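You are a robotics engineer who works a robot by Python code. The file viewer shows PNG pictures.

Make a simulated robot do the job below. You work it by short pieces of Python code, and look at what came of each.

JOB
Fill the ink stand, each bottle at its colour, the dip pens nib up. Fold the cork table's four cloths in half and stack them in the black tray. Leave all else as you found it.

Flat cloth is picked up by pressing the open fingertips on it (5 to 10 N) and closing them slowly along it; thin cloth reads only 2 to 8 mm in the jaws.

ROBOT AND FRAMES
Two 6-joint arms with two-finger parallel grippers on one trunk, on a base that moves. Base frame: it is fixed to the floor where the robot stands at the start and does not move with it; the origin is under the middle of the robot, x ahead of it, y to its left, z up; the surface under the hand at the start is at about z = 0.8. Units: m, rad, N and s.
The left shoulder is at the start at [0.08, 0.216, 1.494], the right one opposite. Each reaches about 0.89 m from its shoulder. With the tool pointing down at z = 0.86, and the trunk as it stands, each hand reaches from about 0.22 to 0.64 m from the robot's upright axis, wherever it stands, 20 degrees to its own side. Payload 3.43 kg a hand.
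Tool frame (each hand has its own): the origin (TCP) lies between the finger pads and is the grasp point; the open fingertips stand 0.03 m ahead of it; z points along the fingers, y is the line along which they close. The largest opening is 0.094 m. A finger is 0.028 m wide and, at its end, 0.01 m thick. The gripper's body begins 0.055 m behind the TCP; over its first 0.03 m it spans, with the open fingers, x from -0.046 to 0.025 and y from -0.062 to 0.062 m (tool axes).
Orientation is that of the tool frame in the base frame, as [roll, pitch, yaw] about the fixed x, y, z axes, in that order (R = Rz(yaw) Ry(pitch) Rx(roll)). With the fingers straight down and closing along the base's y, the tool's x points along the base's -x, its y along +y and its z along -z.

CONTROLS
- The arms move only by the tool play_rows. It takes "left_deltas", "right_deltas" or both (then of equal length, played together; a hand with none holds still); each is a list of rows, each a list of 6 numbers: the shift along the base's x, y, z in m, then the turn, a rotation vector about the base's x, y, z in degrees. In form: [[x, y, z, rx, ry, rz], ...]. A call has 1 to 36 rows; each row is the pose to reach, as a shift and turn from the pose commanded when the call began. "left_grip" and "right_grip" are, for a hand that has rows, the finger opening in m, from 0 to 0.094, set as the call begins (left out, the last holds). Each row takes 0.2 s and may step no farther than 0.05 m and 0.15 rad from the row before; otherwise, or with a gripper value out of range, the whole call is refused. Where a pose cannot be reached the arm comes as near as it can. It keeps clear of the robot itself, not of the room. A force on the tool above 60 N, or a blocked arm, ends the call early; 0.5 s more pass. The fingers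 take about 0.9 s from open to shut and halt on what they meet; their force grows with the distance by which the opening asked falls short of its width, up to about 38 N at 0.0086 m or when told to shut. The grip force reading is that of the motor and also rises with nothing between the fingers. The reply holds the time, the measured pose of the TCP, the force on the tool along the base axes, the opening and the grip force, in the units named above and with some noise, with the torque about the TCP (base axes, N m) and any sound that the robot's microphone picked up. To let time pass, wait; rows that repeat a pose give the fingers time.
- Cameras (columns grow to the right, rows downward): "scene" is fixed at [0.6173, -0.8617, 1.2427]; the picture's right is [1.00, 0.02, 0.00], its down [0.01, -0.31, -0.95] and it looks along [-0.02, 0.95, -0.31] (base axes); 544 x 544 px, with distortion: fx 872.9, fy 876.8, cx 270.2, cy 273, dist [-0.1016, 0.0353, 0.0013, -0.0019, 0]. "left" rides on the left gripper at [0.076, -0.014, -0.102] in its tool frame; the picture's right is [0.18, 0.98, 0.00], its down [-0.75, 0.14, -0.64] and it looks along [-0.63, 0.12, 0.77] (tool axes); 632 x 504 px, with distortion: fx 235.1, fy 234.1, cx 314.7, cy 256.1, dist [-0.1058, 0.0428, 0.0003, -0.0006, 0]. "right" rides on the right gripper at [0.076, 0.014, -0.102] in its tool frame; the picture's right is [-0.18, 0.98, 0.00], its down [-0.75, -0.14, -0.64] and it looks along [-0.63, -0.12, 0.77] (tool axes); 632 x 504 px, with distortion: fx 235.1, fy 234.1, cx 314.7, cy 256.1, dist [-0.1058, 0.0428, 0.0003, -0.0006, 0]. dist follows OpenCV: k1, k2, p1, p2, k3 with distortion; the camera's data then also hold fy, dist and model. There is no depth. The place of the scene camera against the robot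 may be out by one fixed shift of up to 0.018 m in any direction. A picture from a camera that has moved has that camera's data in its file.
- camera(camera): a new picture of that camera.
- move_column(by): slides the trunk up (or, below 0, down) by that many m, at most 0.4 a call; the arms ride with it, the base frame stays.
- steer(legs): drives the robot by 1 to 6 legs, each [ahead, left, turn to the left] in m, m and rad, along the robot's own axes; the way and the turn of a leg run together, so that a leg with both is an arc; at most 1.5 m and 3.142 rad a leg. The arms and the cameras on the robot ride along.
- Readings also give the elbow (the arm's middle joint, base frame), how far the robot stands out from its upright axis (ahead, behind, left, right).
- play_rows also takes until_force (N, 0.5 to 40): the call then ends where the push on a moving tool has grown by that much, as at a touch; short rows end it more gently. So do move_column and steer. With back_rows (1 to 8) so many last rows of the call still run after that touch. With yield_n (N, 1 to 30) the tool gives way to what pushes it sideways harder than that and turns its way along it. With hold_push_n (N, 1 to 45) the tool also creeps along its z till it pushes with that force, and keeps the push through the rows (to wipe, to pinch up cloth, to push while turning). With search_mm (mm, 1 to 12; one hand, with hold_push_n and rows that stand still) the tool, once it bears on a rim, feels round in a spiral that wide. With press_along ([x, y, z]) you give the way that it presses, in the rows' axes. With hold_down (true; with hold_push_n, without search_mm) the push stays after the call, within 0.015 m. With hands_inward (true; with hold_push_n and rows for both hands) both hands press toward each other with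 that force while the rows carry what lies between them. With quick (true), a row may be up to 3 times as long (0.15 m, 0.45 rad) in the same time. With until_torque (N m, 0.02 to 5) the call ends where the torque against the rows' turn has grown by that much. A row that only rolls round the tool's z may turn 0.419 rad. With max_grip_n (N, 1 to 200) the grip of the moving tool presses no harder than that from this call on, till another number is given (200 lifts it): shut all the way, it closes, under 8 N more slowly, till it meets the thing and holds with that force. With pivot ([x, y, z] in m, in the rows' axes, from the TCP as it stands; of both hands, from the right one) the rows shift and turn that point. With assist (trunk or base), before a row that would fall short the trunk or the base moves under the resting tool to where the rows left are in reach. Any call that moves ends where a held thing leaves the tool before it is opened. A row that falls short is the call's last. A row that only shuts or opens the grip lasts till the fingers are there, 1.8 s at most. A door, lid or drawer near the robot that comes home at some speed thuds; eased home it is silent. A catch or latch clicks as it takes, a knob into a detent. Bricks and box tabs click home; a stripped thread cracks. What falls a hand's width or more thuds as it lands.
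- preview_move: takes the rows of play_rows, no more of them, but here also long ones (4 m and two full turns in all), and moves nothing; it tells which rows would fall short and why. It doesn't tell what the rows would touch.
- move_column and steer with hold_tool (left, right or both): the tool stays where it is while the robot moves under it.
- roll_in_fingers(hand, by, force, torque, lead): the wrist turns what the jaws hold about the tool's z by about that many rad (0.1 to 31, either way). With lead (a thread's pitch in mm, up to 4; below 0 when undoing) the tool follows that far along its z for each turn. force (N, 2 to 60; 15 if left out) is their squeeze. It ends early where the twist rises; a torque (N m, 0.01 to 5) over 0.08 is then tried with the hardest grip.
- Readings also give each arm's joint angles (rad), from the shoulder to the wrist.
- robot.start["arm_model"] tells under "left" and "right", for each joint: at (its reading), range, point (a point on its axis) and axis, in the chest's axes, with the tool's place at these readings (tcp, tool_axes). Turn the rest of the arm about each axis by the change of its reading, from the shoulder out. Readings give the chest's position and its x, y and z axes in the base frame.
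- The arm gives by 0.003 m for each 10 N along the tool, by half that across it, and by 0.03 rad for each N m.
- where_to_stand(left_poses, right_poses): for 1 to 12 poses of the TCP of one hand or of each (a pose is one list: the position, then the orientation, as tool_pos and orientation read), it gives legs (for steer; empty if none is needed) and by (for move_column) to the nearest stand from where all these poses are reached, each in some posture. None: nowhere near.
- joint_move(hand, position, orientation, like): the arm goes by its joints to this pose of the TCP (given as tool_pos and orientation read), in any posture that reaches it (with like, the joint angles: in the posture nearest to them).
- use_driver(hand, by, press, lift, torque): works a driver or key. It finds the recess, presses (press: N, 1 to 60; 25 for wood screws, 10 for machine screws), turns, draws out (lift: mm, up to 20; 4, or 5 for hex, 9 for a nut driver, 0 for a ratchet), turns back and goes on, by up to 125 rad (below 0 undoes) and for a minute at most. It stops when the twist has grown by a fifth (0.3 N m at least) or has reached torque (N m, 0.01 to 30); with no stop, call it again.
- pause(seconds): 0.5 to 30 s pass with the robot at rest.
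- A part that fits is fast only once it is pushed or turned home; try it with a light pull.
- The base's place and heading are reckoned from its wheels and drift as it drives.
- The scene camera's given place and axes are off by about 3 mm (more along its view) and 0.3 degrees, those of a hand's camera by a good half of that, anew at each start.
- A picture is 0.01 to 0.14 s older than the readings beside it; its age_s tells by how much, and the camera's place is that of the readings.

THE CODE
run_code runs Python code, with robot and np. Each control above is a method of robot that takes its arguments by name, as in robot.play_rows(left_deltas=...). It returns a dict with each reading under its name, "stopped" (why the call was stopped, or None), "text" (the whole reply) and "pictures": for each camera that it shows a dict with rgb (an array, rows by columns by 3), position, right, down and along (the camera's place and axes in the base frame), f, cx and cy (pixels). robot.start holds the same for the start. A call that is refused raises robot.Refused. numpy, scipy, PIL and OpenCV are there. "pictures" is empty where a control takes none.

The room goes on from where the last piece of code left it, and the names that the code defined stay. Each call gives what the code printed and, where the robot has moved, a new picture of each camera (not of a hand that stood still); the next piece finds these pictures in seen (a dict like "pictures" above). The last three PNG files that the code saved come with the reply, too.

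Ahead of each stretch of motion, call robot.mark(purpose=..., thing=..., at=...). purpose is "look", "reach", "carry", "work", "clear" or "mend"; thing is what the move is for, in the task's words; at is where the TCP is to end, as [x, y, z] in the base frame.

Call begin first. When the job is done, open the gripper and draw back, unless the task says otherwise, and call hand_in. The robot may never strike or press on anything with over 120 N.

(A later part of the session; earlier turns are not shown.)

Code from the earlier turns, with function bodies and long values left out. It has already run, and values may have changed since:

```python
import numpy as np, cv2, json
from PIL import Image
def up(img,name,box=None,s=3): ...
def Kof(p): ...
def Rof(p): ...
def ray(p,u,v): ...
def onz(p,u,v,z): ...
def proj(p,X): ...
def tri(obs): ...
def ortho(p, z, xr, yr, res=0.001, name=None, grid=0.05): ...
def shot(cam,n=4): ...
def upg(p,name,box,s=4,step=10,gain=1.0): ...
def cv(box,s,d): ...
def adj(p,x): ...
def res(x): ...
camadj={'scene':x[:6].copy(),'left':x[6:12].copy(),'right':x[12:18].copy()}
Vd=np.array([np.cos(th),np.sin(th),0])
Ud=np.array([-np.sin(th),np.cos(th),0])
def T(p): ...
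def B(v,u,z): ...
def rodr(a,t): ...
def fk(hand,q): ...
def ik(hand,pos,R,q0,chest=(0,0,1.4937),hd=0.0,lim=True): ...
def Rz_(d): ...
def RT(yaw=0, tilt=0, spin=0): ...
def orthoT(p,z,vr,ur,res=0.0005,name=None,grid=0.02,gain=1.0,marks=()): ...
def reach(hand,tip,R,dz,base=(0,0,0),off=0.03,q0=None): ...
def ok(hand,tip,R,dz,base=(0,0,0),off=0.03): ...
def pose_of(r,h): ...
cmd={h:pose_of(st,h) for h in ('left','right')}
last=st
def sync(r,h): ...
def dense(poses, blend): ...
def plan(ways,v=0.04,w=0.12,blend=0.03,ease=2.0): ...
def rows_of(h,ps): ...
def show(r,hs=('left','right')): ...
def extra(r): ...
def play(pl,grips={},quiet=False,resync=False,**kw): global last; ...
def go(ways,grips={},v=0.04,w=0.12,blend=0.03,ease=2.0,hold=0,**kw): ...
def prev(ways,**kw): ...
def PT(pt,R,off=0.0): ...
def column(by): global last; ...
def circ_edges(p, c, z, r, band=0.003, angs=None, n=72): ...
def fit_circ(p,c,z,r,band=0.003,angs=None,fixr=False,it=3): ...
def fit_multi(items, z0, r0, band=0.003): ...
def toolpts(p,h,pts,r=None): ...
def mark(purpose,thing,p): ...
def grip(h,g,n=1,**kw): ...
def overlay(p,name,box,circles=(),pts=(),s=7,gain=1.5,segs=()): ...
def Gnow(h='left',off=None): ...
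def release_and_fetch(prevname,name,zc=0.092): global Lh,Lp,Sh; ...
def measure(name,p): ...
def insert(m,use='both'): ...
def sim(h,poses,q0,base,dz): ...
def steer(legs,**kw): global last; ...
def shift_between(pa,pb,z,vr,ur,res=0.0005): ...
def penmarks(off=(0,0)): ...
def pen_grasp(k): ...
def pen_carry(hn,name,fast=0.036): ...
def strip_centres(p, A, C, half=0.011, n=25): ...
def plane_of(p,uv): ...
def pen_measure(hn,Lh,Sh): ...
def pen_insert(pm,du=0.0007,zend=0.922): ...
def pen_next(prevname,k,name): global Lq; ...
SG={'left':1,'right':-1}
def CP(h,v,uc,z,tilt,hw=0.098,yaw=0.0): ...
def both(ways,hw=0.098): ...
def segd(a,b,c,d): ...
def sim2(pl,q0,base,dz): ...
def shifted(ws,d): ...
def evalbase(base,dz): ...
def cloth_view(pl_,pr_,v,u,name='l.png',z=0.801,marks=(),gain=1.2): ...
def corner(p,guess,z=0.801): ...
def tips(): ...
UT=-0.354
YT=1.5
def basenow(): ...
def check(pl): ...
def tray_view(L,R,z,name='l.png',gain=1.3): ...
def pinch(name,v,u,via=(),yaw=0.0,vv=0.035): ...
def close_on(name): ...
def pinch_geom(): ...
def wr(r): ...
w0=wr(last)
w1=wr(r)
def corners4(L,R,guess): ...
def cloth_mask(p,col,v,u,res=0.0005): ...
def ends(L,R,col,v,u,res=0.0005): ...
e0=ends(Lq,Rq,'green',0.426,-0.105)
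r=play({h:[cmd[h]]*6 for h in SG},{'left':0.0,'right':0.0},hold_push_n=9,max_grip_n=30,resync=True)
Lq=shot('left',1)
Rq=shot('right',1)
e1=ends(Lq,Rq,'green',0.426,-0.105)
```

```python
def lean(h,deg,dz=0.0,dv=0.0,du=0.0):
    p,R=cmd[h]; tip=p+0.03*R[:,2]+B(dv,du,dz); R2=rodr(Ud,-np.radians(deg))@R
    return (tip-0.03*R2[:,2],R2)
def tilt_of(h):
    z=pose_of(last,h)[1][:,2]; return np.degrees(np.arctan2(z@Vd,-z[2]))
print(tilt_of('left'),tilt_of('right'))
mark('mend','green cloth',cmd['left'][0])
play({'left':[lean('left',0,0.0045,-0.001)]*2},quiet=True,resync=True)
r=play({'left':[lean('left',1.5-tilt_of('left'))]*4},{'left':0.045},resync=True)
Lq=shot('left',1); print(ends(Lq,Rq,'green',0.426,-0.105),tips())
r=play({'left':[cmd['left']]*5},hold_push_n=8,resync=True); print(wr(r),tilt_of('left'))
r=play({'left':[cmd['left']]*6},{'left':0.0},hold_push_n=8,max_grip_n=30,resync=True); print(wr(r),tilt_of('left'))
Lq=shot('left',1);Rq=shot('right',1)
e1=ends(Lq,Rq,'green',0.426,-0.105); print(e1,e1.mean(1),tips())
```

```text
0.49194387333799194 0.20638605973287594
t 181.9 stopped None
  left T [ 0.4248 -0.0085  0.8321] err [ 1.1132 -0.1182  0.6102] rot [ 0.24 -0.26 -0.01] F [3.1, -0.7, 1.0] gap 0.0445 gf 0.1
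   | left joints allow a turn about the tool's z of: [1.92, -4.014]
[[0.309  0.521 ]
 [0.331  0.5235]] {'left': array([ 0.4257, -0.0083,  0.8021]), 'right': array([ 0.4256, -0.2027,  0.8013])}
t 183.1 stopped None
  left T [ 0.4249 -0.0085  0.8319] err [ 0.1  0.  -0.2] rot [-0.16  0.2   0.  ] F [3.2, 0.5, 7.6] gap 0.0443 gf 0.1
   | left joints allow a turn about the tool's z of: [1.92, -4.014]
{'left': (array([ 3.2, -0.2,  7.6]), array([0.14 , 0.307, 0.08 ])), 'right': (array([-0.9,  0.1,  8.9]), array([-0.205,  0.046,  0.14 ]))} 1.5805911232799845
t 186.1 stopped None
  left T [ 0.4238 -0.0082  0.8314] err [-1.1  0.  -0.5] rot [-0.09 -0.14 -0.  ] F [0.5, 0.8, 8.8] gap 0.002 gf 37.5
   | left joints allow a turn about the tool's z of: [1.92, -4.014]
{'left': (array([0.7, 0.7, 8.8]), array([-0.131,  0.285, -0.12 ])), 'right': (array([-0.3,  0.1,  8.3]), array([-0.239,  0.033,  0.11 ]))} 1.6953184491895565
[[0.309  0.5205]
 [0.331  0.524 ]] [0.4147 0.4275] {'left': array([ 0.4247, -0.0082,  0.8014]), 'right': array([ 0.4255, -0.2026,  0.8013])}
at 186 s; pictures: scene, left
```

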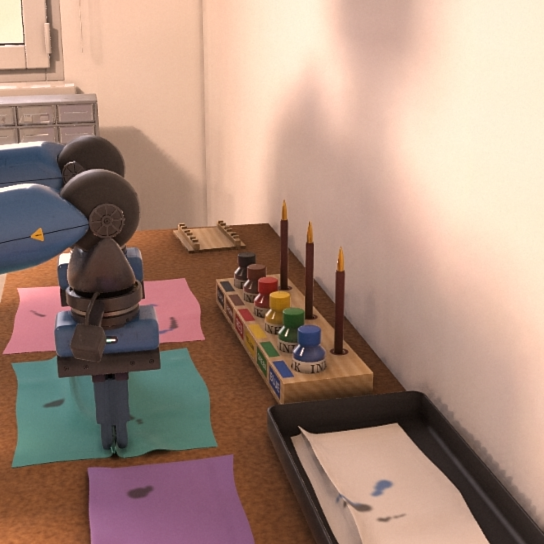

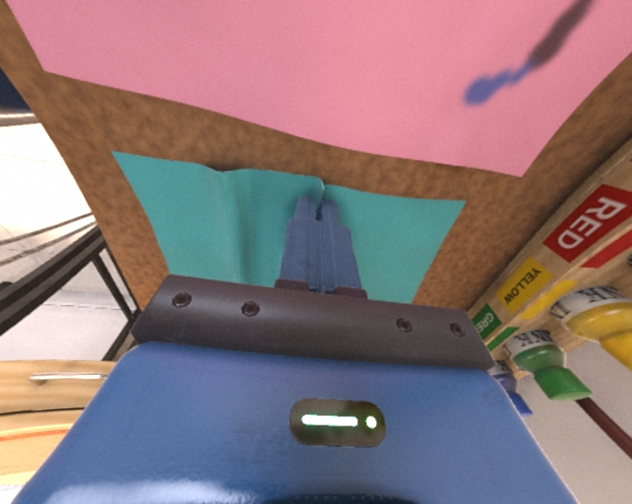

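```python
play({'left':[lean('left',0,0.009,0.001)]*2},quiet=True,resync=True); print(tips())
r=play({'left':[cmd['left']]},{'left':0.045},resync=True)
Lq=shot('left',1); print(ends(Lq,Rq,'green',0.426,-0.105),tips()); Lopen=Lq
r=play({'left':[cmd['left']]*7},hold_push_n=8,resync=True); print(wr(r),tilt_of('left'))
r=play({'left':[cmd['left']]*6},{'left':0.0},hold_push_n=8,max_grip_n=30,resync=True); print(wr(r),tilt_of('left'))
Lq=shot('left',1);Rq=shot('right',1)
e1=ends(Lq,Rq,'green',0.426,-0.105); print(e1,e1.mean(1),tips())
Image.fromarray(cv2.resize(np.vstack([p['rgb'][130:300,90:490] for p in (Lopen,Lq)]),None,fx=3,fy=3,interpolation=cv2.INTER_CUBIC)).save('l.png')
```

```text
{'left': array([ 0.4254, -0.0073,  0.8064]), 'right': array([ 0.4255, -0.2026,  0.8013])}
t 187.6 stopped None
  left T [ 0.4244 -0.0073  0.8373] err [-0.2  0.1  0.9] rot [ 0.03 -0.11 -0.  ] F [1.2, -0.5, -0.8] gap 0.0452 gf 0.1
   | left joints allow a turn about the tool's z of: [1.92, -4.014]
[[0.309  0.5205]
 [0.331  0.524 ]] {'left': array([ 0.4253, -0.0072,  0.8073]), 'right': array([ 0.4255, -0.2026,  0.8013])}
t 189.2 stopped None
  left T [ 0.4249 -0.0075  0.8317] err [ 0.5 -0.1 -5.6] rot [-0.    0.53 -0.06] F [0.0, 0.5, 7.8] gap 0.0455 gf 0.6
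   | left joints allow a turn about the tool's z of: [1.92, -4.014]
{'left': (array([0.1, 0.5, 7.8]), array([ 0.078,  0.669, -0.08 ])), 'right': (array([-0.4, -0.1,  8.5]), array([-0.217,  0.038,  0.11 ]))} 1.1798031629585195
t 192.2 stopped None
  left T [ 0.4253 -0.008   0.8313] err [ 0.5 -0.4 -0.4] rot [-0.03 -0.65 -0.12] F [0.5, 0.5, 7.2] gap 0.0021 gf 32.9
   | left joints allow a turn about the tool's z of: [1.92, -4.014]
{'left': (array([0.6, 0.4, 7.2]), array([-0.013,  0.402,  0.11 ])), 'right': (array([-0.6,  0.1,  8.5]), array([-0.215,  0.048,  0.11 ]))} 1.8103221999700032
[[0.3175 0.5085]
 [0.33   0.5255]] [0.413  0.4277] {'left': array([ 0.4263, -0.0079,  0.8013]), 'right': array([ 0.4255, -0.2026,  0.8013])}
at 192 s; pictures: scene, l.png
```

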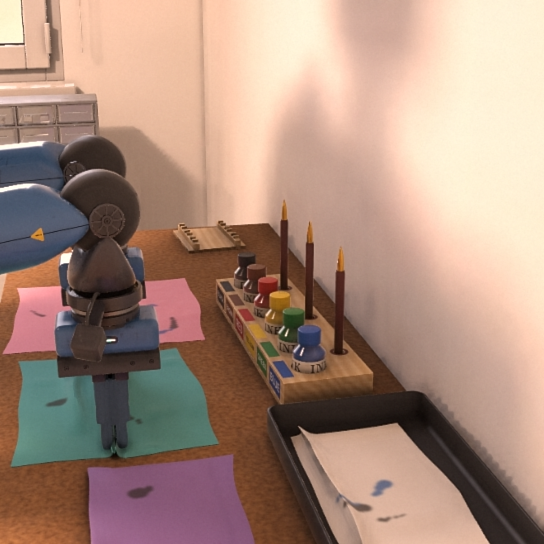

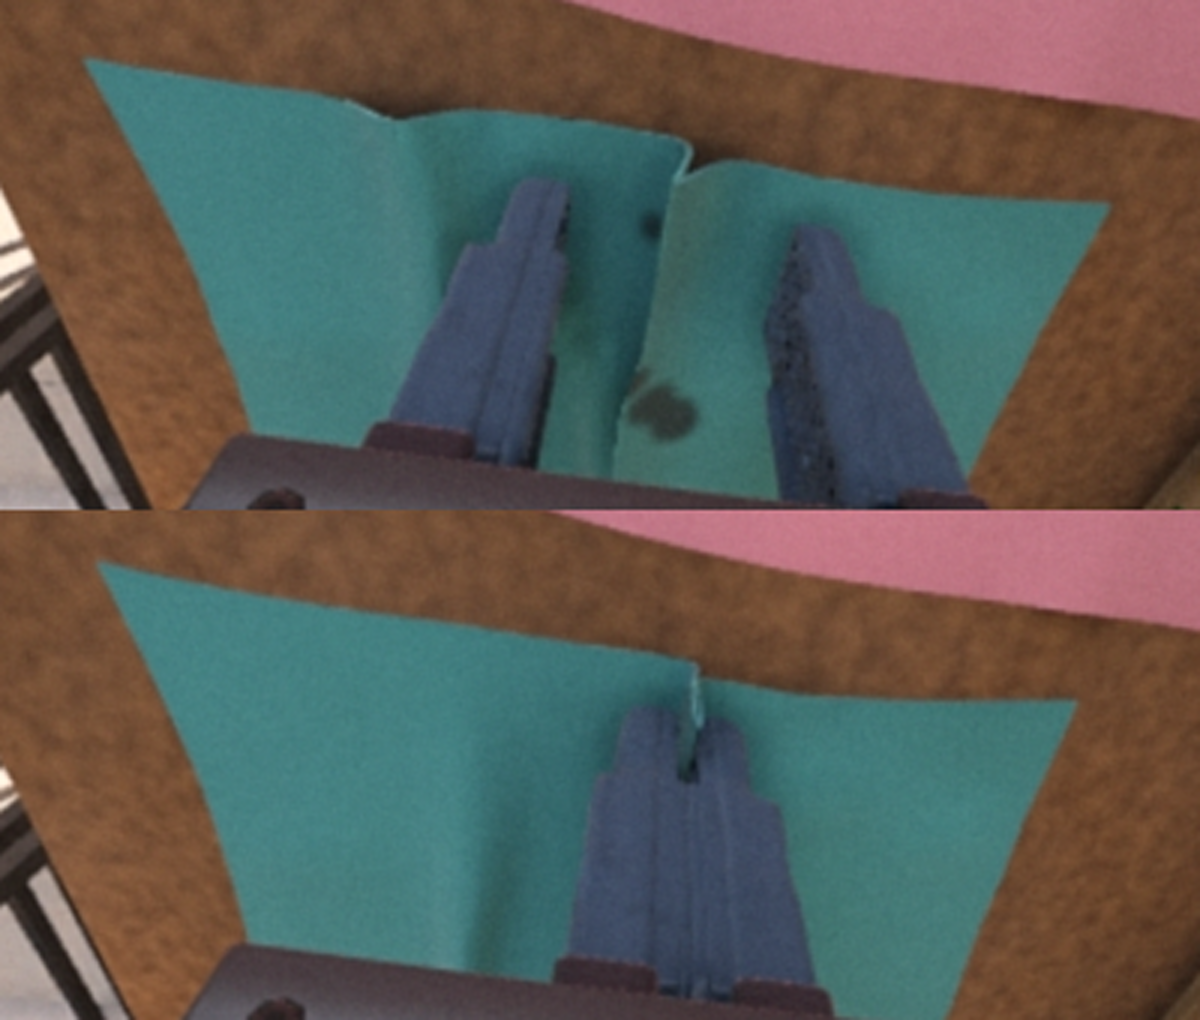

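```python
def resettle(h,tilt,z):
    # to this lean and tip height, from a pressed state (command lies ~3 mm under the reading)
    tp=tips()[h]; t0=tilt_of(h)
    a=lean(h,0,z-tp[2]+0.003); b=lean(h,tilt-t0,z-tp[2]+0.003)
    play({h:[a,b,b] if abs(tilt-t0)<8 else [a,lean(h,(tilt-t0)/2,z-tp[2]+0.003),b,b]},quiet=True,resync=True)
resettle('left',-6,0.806); print(tips(),tilt_of('left'))
r=play({'left':[cmd['left']]*5},hold_push_n=6,resync=True)
r=play({'left':[cmd['left']]*3},{'left':0.029},hold_push_n=6,resync=True)
Lopen=shot('left',1); print(ends(Lopen,Rq,'green',0.426,-0.105),tips(),tilt_of('left'))
Image.fromarray(cv2.resize(Lopen['rgb'][110:300,90:500],None,fx=3,fy=3,interpolation=cv2.INTER_CUBIC)).save('l.png')
```

```text
{'left': array([ 0.4254, -0.0079,  0.8058]), 'right': array([ 0.4255, -0.2026,  0.8013])} -6.27900653048104
t 194.4 stopped None
  left T [ 0.4286 -0.0081  0.8321] err [-0.1 -0.1 -3.5] rot [ 0.07 -0.04 -0.  ] F [0.4, -1.3, 5.9] gap 0.0021 gf 33.2
   | left joints allow a turn about the tool's z of: [1.745, -4.014]
t 195.7 stopped None
  left T [ 0.4275 -0.0078  0.8335] err [-1.1  0.   1.4] rot [ 0.08 -0.1  -0.  ] F [-3.5, -4.0, 5.8] gap 0.0285 gf 0.0
   | left joints allow a turn about the tool's z of: [1.745, -4.014]
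[[0.3175 0.516 ]
 [0.33   0.5255]] {'left': array([ 0.4243, -0.0077,  0.8037]), 'right': array([ 0.4255, -0.2026,  0.8013])} -6.106961854607418
at 196 s; pictures: scene, left, l.png
```

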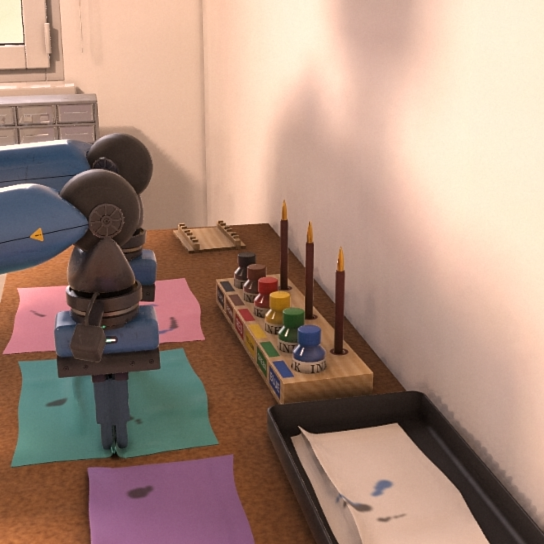

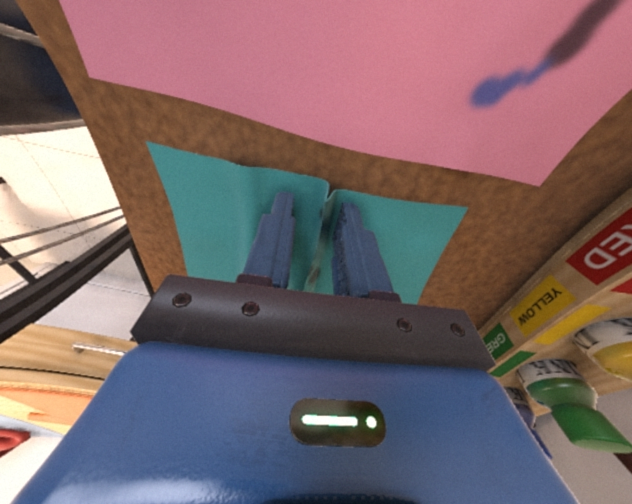

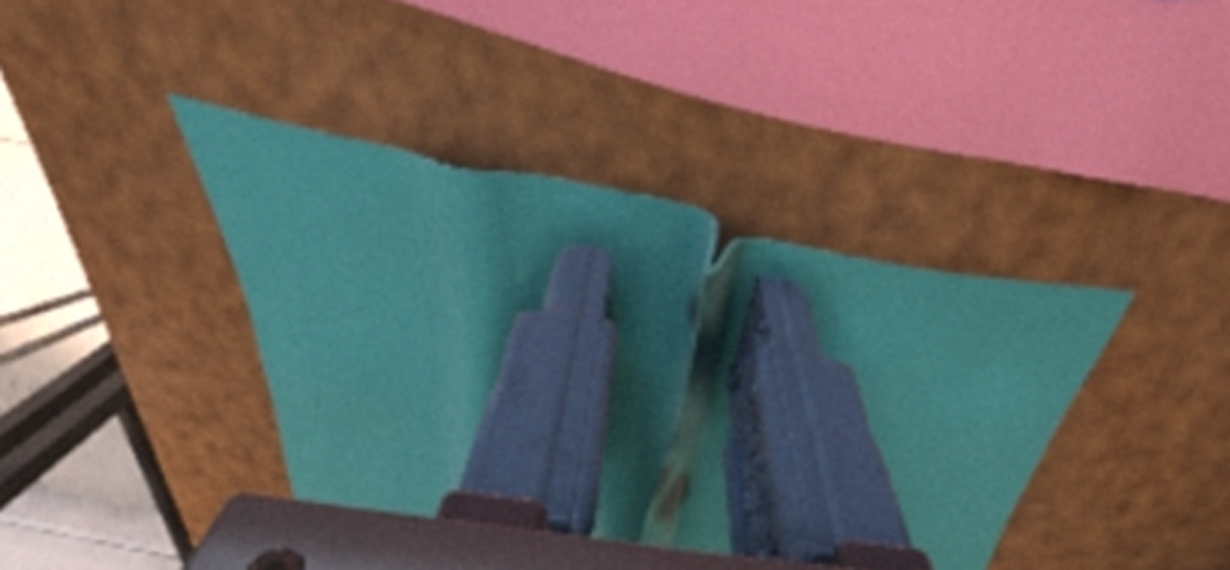

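```python
tp=tips()['left']
a=lean('left',0,0.007); b=lean('left',6,0.007,0.002); c=lean('left',12,0.007,0.002)
play({'left':[a,b,c,c]},quiet=True,resync=True)
play({'left':[cmd['left']]},{'left':0.038},quiet=True,resync=True); print(tips(),tilt_of('left'))
r=play({'left':[cmd['left']]*7},hold_push_n=10,resync=True)
r=play({'left':[cmd['left']]*6},{'left':0.0},hold_push_n=10,max_grip_n=30,resync=True); print(wr(r),tilt_of('left'))
Lq=shot('left',1);Rq=shot('right',1)
e1=ends(Lq,Rq,'green',0.426,-0.105); print(e1,e1.mean(1),tips())
Image.fromarray(cv2.resize(Lq['rgb'][110:300,70:500],None,fx=3,fy=3,interpolation=cv2.INTER_CUBIC)).save('l.png')
```

```text
{'left': array([ 0.4271, -0.0072,  0.8088]), 'right': array([ 0.4256, -0.2026,  0.8013])} 5.70623847923026
t 199.2 stopped None
  left T [ 0.4254 -0.0077  0.8336] err [ 1.3 -0.2 -5.1] rot [ 0.02  0.42 -0.11] F [-1.1, -0.4, 9.8] gap 0.0382 gf 0.3
   | left joints allow a turn about the tool's z of: [1.92, -4.014]
t 202.0 stopped None
  left T [ 0.4257 -0.0081  0.832 ] err [ 0.4 -0.3 -1.6] rot [ 0.34 -0.75  0.11] F [-0.2, 0.6, 10.9] gap 0.0021 gf 38.2
   | left joints allow a turn about the tool's z of: [1.92, -4.014]
{'left': (array([-0.1,  0.6, 10.9]), array([0.177, 0.288, 0.06 ])), 'right': (array([0.4, 0.2, 8.6]), array([-0.229,  0.031,  0.06 ]))} 6.107301925504495
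[[0.3235 0.512 ]
 [0.3295 0.5255]] [0.4177 0.4275] {'left': array([ 0.4289, -0.0079,  0.8022]), 'right': array([ 0.4254, -0.2026,  0.8014])}
at 202 s; pictures: scene, left, l.png
```

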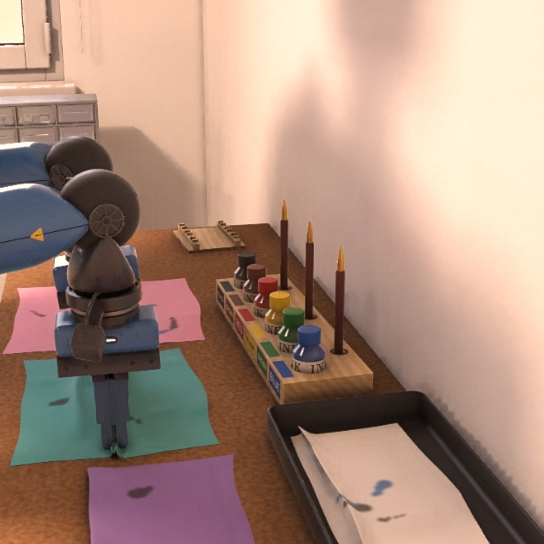

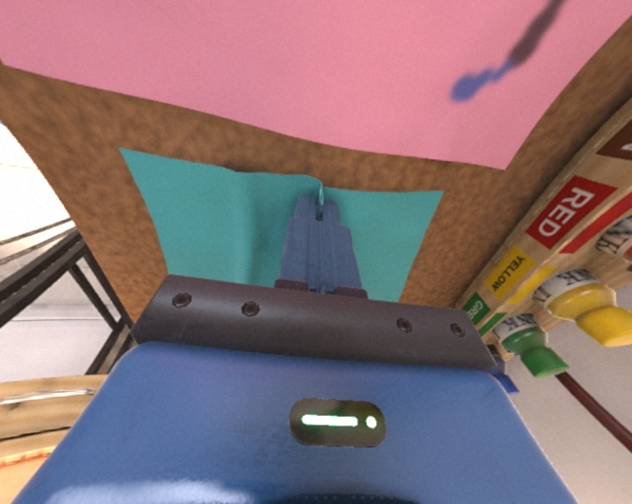

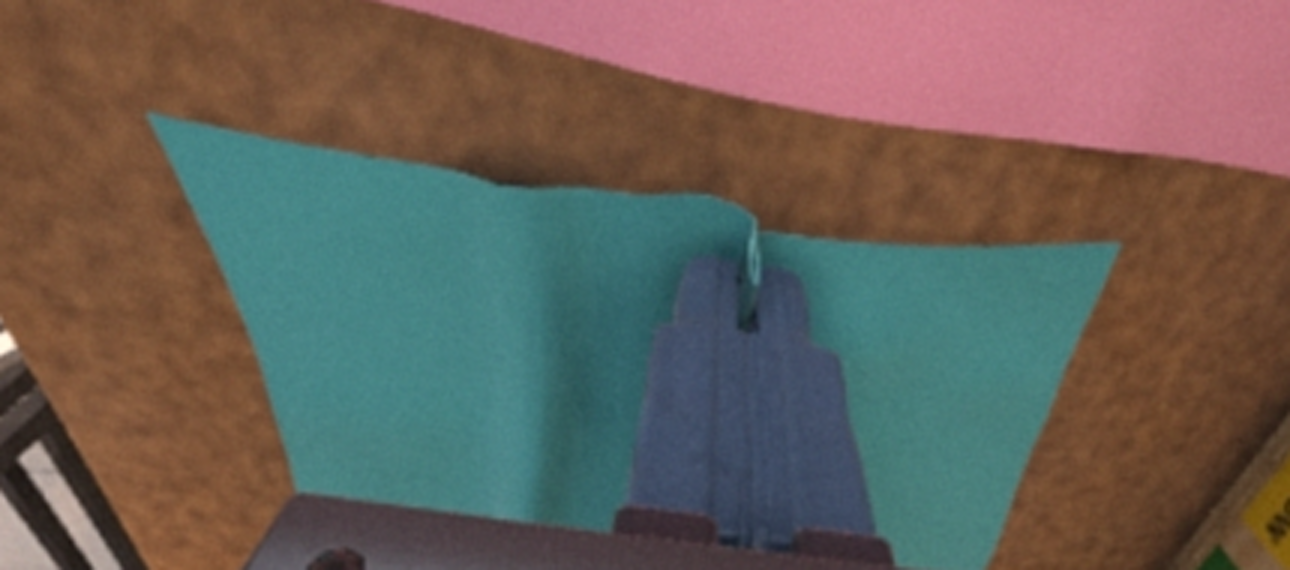

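```python
resettle('left',0,0.805); print(tips(),tilt_of('left'))
r=play({'left':[cmd['left']]*5},hold_push_n=7,resync=True)
r=play({'left':[cmd['left']]*5},{'left':0.075},hold_push_n=7,resync=True)
Lopen=shot('left',2); print(ends(Lopen,Rq,'green',0.426,-0.105),tips(),tilt_of('left'))
Image.fromarray(cv2.resize(Lopen['rgb'][100:300,60:520],None,fx=3,fy=3,interpolation=cv2.INTER_CUBIC)).save('l.png')
orthoT(Lopen,0.802,(0.28,0.57),(-0.10,0.05),0.0004,'r.png',grid=0.01)
```

```text
{'left': array([ 0.4281, -0.0075,  0.8036]), 'right': array([ 0.4255, -0.2026,  0.8013])} -0.0910566777791433
t 204.1 stopped None
  left T [ 0.4285 -0.0079  0.8319] err [ 0.4 -0.2 -1.7] rot [ 0.13 -0.04  0.11] F [0.9, 0.0, 7.1] gap 0.0021 gf 37.9
   | left joints allow a turn about the tool's z of: [1.92, -4.014]
t 206.3 stopped None
  left T [ 0.4291 -0.0084  0.8311] err [ 0.7 -0.4 -0.8] rot [ 0.07 -0.03 -0.11] F [1.5, -3.7, 7.1] gap 0.0744 gf 0.0
   | left joints allow a turn about the tool's z of: [1.92, -4.014]
[[0.323  0.536 ]
 [0.3295 0.5255]] {'left': array([ 0.4291, -0.0083,  0.8011]), 'right': array([ 0.4255, -0.2026,  0.8013])} 0.023828743823634424
at 206 s; pictures: scene, left, l.png, r.png
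```

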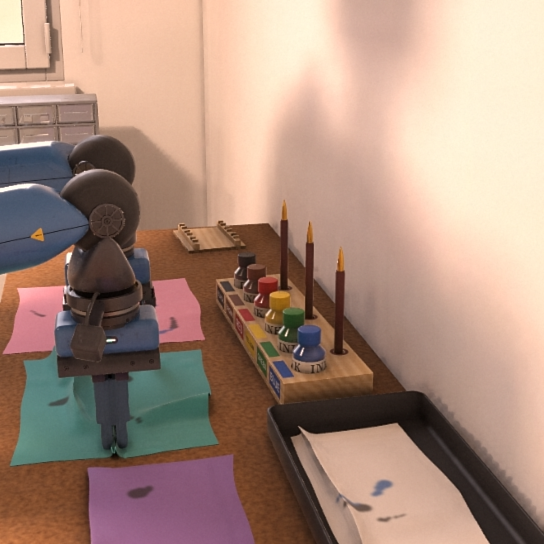

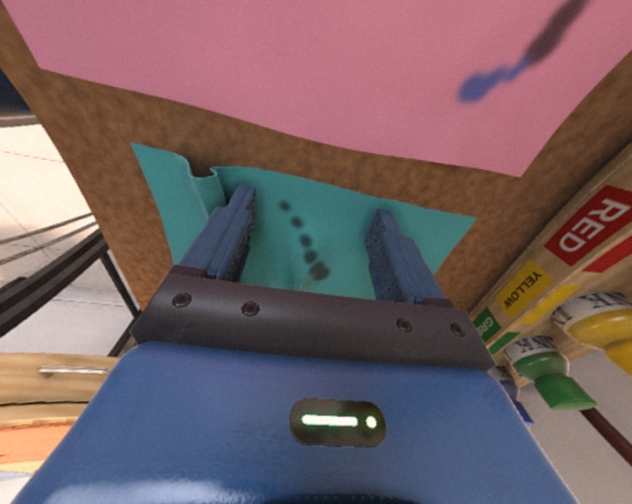

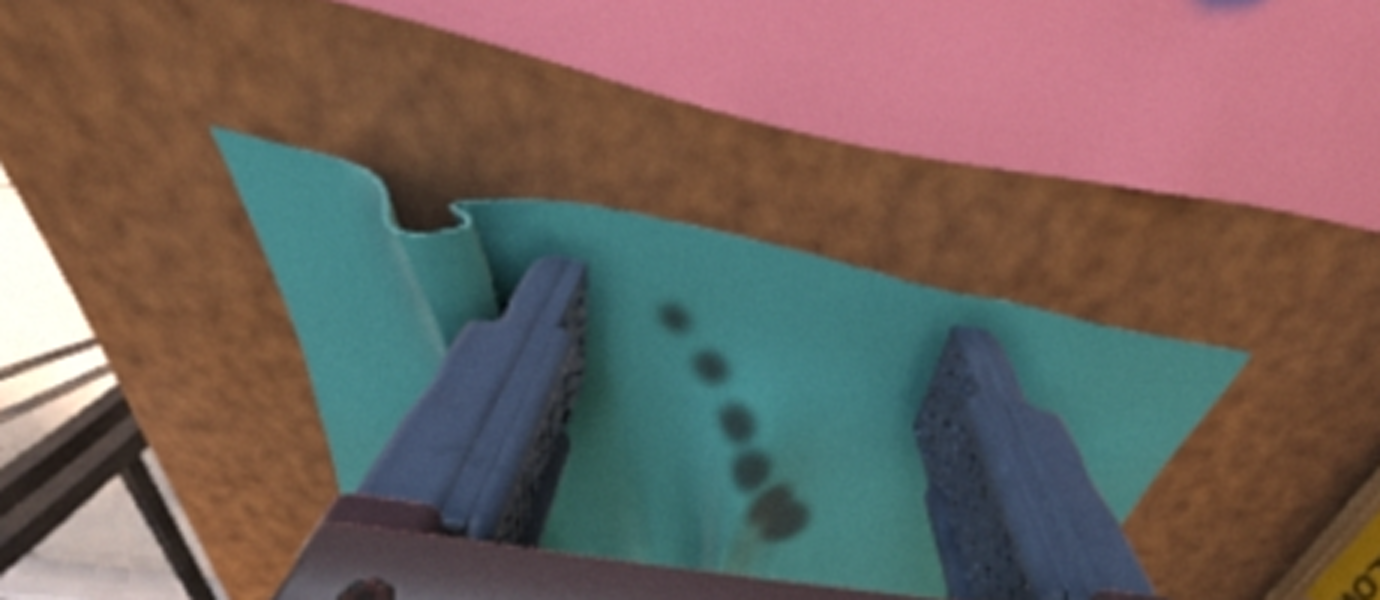

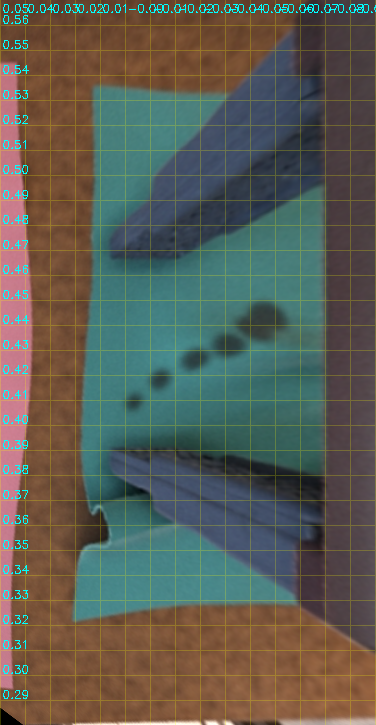

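```python
tp=tips()['left']
play({'left':[lean('left',0,0.011)]*2},quiet=True,resync=True)
tp=tips()['left']; a=lean('left',-tilt_of('left'),0.808-tp[2],0.4150-tp[0]); b=lean('left',-tilt_of('left'),0.804-tp[2],0.4150-tp[0])
play({'left':[a,a,a,a,b]},{'left':0.034},quiet=True,resync=True); print(tips())
r=play({'left':[cmd['left']]*5},hold_push_n=7,resync=True)
r=play({'left':[cmd['left']]*6},{'left':0.0},hold_push_n=7,max_grip_n=30,resync=True); print(wr(r),tilt_of('left'))
Lq=shot('left',2);Rq=shot('right',1)
e1=ends(Lq,Rq,'green',0.426,-0.105); print(e1,e1.mean(1),tips())
Image.fromarray(cv2.resize(Lq['rgb'][100:300,60:520],None,fx=3,fy=3,interpolation=cv2.INTER_CUBIC)).save('l.png')
```

```text
{'left': array([ 0.4154, -0.0074,  0.8036]), 'right': array([ 0.4255, -0.2026,  0.8013])}
t 210.1 stopped None
  left T [ 0.4161 -0.0078  0.8311] err [ 0.6 -0.2 -2.5] rot [ 0.22 -0.19  0.11] F [1.0, 1.9, 6.8] gap 0.0322 gf 1.9
   | left joints allow a turn about the tool's z of: [1.92, -4.014]
t 212.7 stopped None
  left T [ 0.4159 -0.0082  0.8311] err [-0.1 -0.5  0. ] rot [ 0.15 -0.15 -0.  ] F [0.1, 0.4, 9.4] gap 0.002 gf 30.2
   | left joints allow a turn about the tool's z of: [1.92, -4.014]
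{'left': (array([0.2, 0.4, 9.4]), array([-0.06,  0.28,  0.07])), 'right': (array([-0.4, -1. ,  8.9]), array([-0.12 ,  0.058,  0.04 ]))} 0.0911697596663829
[[0.3235 0.523 ]
 [0.3295 0.5255]] [0.4232 0.4275] {'left': array([ 0.416 , -0.0081,  0.8011]), 'right': array([ 0.4256, -0.2025,  0.8013])}
at 213 s; pictures: scene, left, l.png
```

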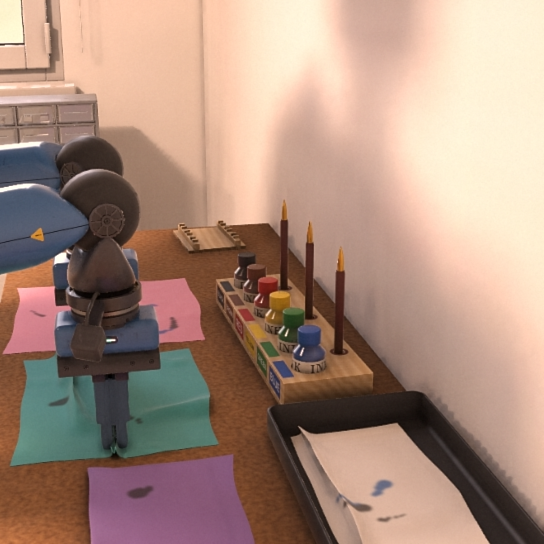

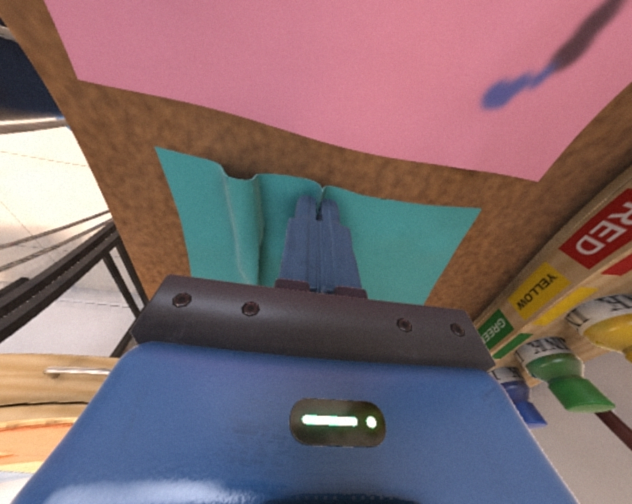

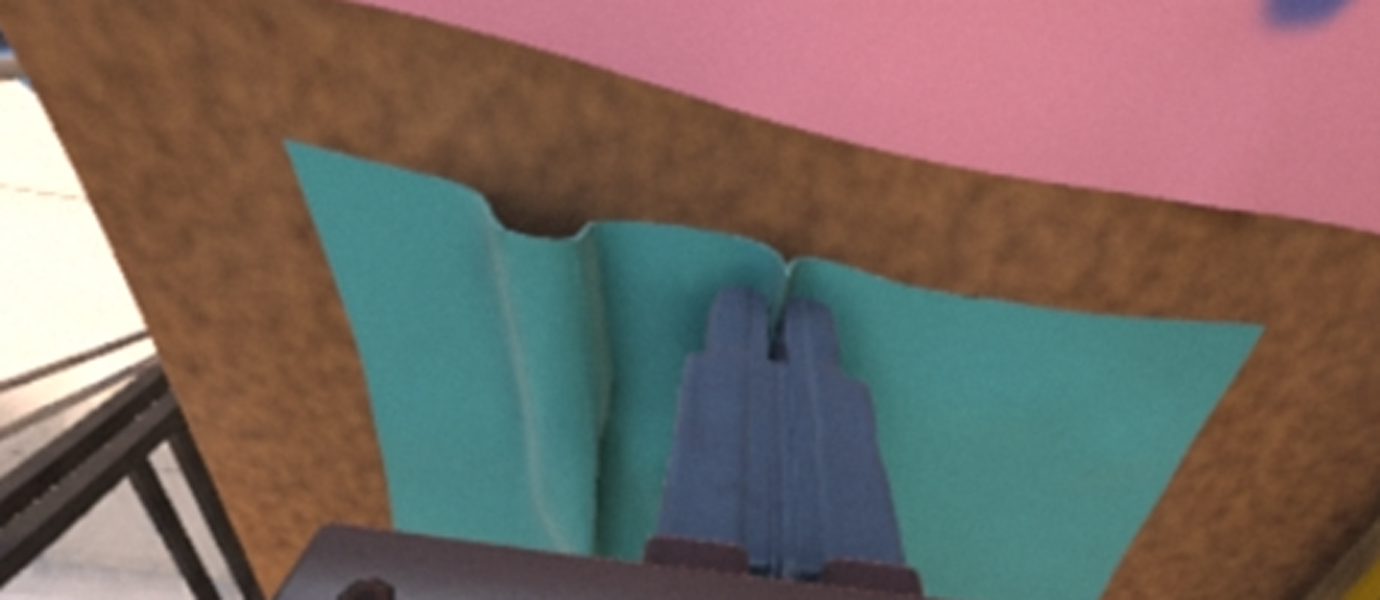

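```python
EX={'left':0.0,'right':0.0}
def CP(h,v,uc,z,tilt,hw=0.098,yaw=0.0):
    R=RT(yaw,tilt,-90*SG[h]); a=np.radians(yaw)
    return PT((v-SG[h]*hw*np.sin(a),uc+SG[h]*hw*np.cos(a),z),R,0.03+EX[h])
v0,u0,HW,y0=pinch_geom(); print(v0,u0,HW,y0)
EX['left']=0.012; HW=0.0970
ws=both([(v0,u0,0.864,0,1.0),(v0+0.02,u0-0.02,0.955,18,1.0),(0.50,UT+0.03,0.963,30,YT),(0.56,UT,0.963,34,YT)],hw=HW)
pl=plan(ws,v=0.028,blend=0.04,ease=2.5)
assert check(pl)
mark('work','green cloth',ws['left'][-1][0])
r=play(pl,resync=True); print(tips())
La_=shot('left',2);Ra_=shot('right',2);Sa_=shot('scene',2)
upg(Sa_,'s.png',(220,330,400,544),4,gain=1.3)
upg(La_,'l.png',(210,100,370,290),5,gain=1.5);upg(Ra_,'r.png',(260,100,420,290),5,gain=1.5)
```

```text
0.4207682391015872 -0.10530001322059411 0.09733970394337811 2.825795605985307
n18 d0.176 | l e0.0000 elb1.48 w-1.95..-1.58 j7 1.1 step0.10 ez1.03 | r e0.0000 elb1.57 w-1.88..-1.47 j7 2.0 step0.12 ez1.03
every row is in reach
t 217.3 stopped None
  left T [ 0.5332 -0.2572  0.9947] err [-0.8269  0.2583 -3.1196] rot [ 0.02  0.41 -0.11] F [0.8, -0.5, -0.1] gap 0.002 gf 30.3
  right T [ 0.5465 -0.4516  0.9843] err [ 0.7036 -0.0213 -3.5711] rot [-0.18  0.24 -0.07] F [-1.1, -0.6, -0.6] gap 0.0022 gf 38.4
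   | left joints allow a turn about the tool's z of: [2.269, -3.665]
   | right joints allow a turn about the tool's z of: [4.887, -0.873]
{'left': array([ 0.5498, -0.2568,  0.9697]), 'right': array([ 0.5631, -0.4512,  0.9593])}
at 217 s; pictures: scene, right, left, s.png, l.png, r.png
```

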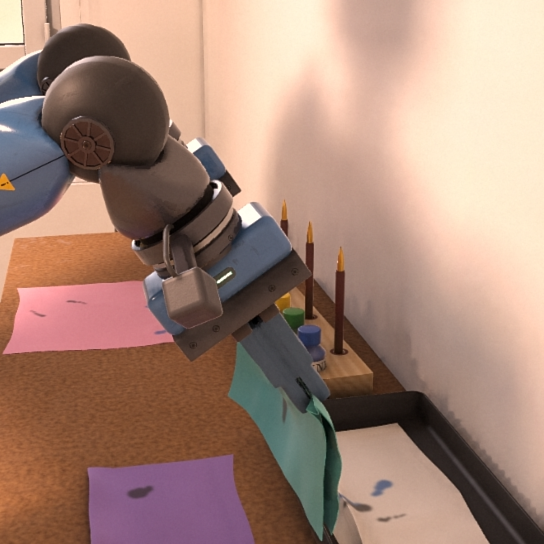

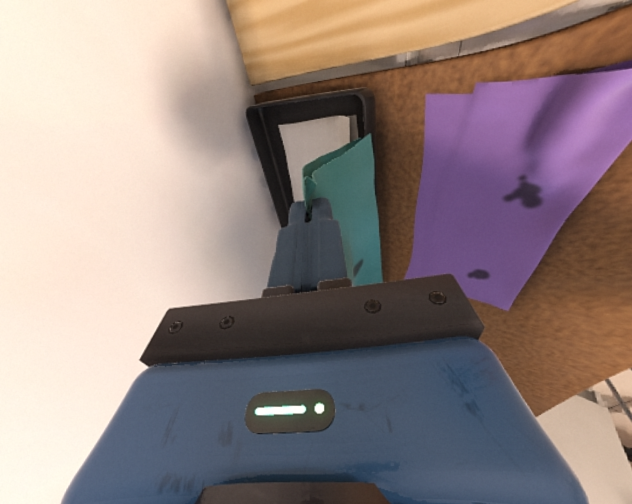

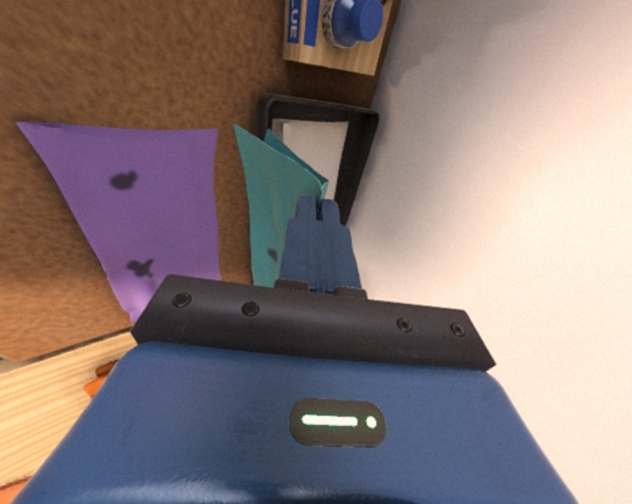

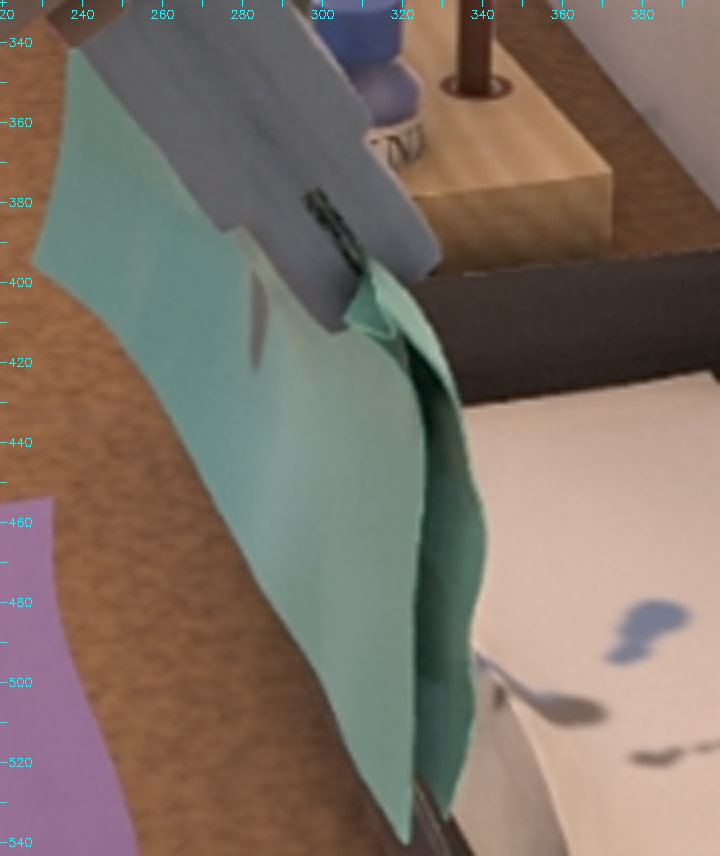

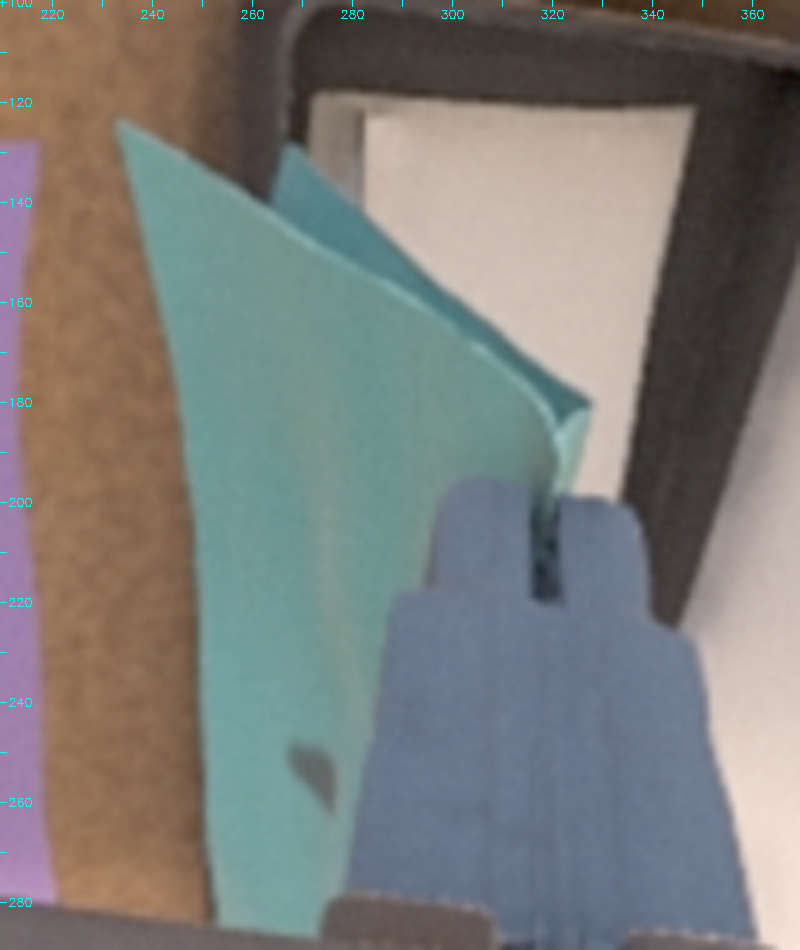

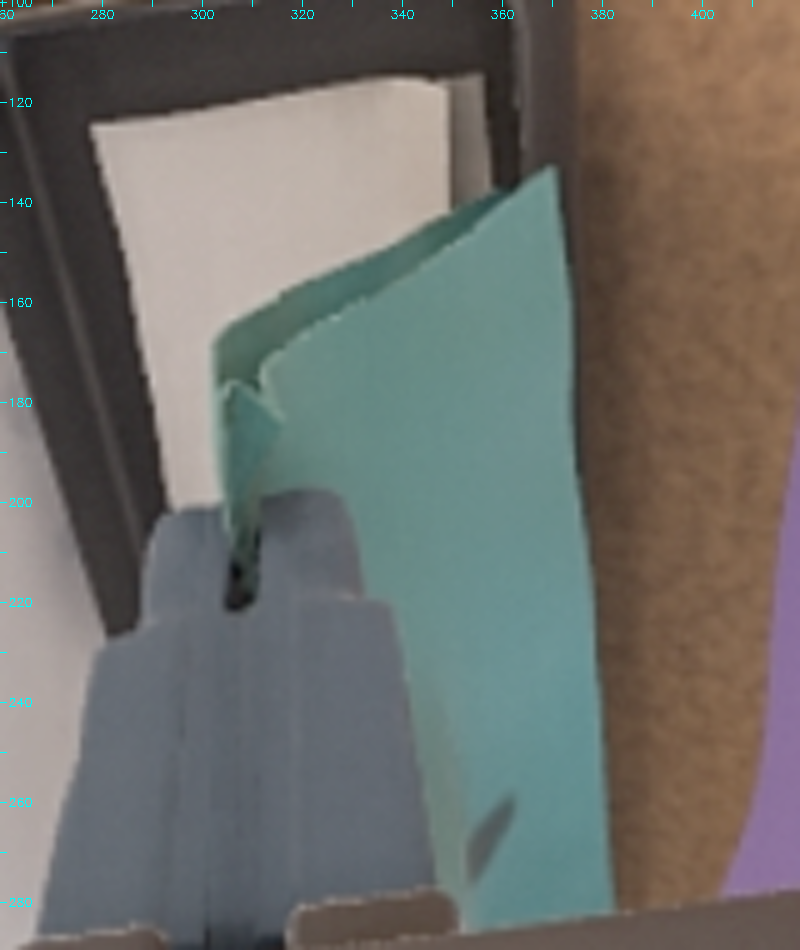

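```python
Sa=adj(Sa_,camadj['scene']); f=lambda t:(T(t[0]),np.round(t[1],4))
print('near left',f(tri([(Sa,228,394.5),(La_,233,123.5)])))
print('near right',f(tri([(Sa,321,540),(Ra_,370,132.5)])))
print('far right',f(tri([(Sa,330.5,535),(Ra_,362,136)])))
o,dd=ray(La_,267.5,128); print([T(o+dd*(z-o[2])/dd[2]).round(3).tolist() for z in (0.845,0.855,0.865,0.875,0.885)])
seq=[robot.camera(camera='left')['pictures']['left'] for i in range(4)]
Image.fromarray(cv2.resize(np.hstack([p['rgb'][100:290,210:370] for p in seq]),None,fx=2,fy=2)).save('l.png')
```

```text
near left (array([ 0.5348, -0.2296,  0.8519]), array([0.0008, 0.0008]))
near right (array([ 0.5662, -0.475 ,  0.8532]), array([0.003, 0.003]))
far right (array([ 0.5736, -0.4723,  0.8546]), array([0.0028, 0.0028]))
[[0.572, -0.233, 0.845], [0.567, -0.231, 0.855], [0.562, -0.229, 0.865], [0.557, -0.226, 0.875], [0.553, -0.224, 0.885]]
at 217 s; pictures: l.png
```

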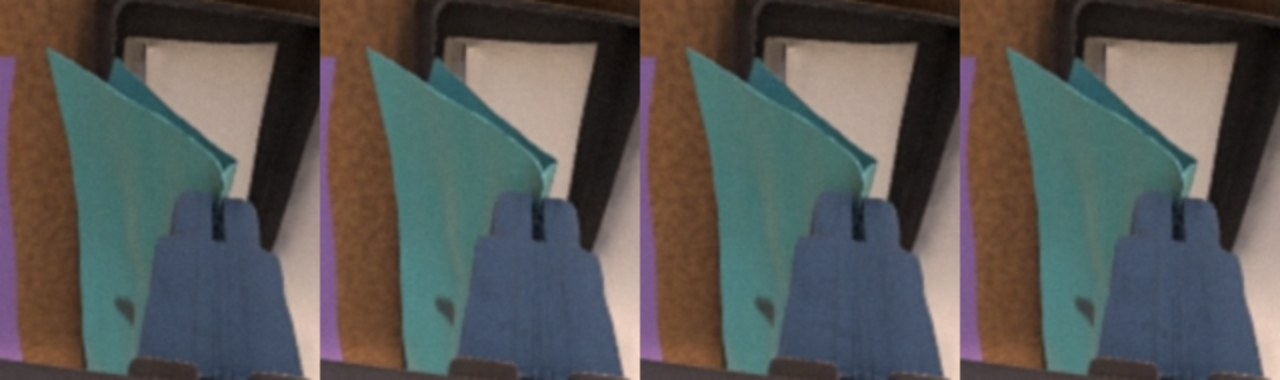

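```python
def lay_first(name,zc,HW):
    # zc: tip height at which the hanging edges touch
    ws=both([(0.62,UT,zc+0.047,39,YT),(0.731,UT,zc+0.045,45,YT),(0.731,UT,zc+0.004,45,YT)],hw=HW)
    pl=plan(ws,v=0.026,blend=[0.03,0.015],ease=3)
    assert check(pl)
    mark('carry',name,CP('left',0.622,UT,0.83,34)[0])
    r=play(pl,quiet=True); assert r['stopped'] is None
    ws=both([(0.716,UT,zc-0.004,44,YT),(0.700,UT,zc-0.011,42,YT),(0.683,UT,zc-0.025,40,YT),(0.665,UT,zc-0.044,37,YT)],hw=HW)
    r=go(ws,v=0.012,blend=0.008,ease=1.5)
def look3():
    global La_,Ra_,Sa_
    La_=shot('left',1);Ra_=shot('right',1);Sa_=shot('scene',1); print(tips())
    upg(Sa_,'s.png',(270,370,544,544),4,gain=1.5)
    upg(La_,'l.png',(230,90,400,290),5,gain=1.5);upg(Ra_,'r.png',(230,90,400,290),5,gain=1.5)
lay_first('green cloth',0.913,0.0974)
look3()
```

```text
n11 d0.175 | l e0.0000 elb0.70 w-1.57..-0.97 j7 0.7 step0.14 ez1.09 | r e0.0000 elb0.88 w-1.45..-0.82 j7 2.1 step0.14 ez1.06
every row is in reach
t 223.1 stopped None
  left T [ 0.6369 -0.2574  0.9018] err [-0.2645 -0.1986 -0.7427] rot [-0.09 -0.13  0.18] F [1.9, -0.3, -0.3] gap 0.002 gf 30.3
  right T [ 0.649  -0.4522  0.8934] err [-0.4249 -0.4269  0.4409] rot [ 0.41 -0.    0.1 ] F [-1.8, 0.2, 0.1] gap 0.0022 gf 38.2
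   | left joints allow a turn about the tool's z of: [2.443, -3.491]
   | right joints allow a turn about the tool's z of: [5.061, -0.873]
{'left': array([ 0.655 , -0.2569,  0.8779]), 'right': array([ 0.6671, -0.4515,  0.8695])}
at 223 s; pictures: scene, right, left, s.png, l.png, r.png
```

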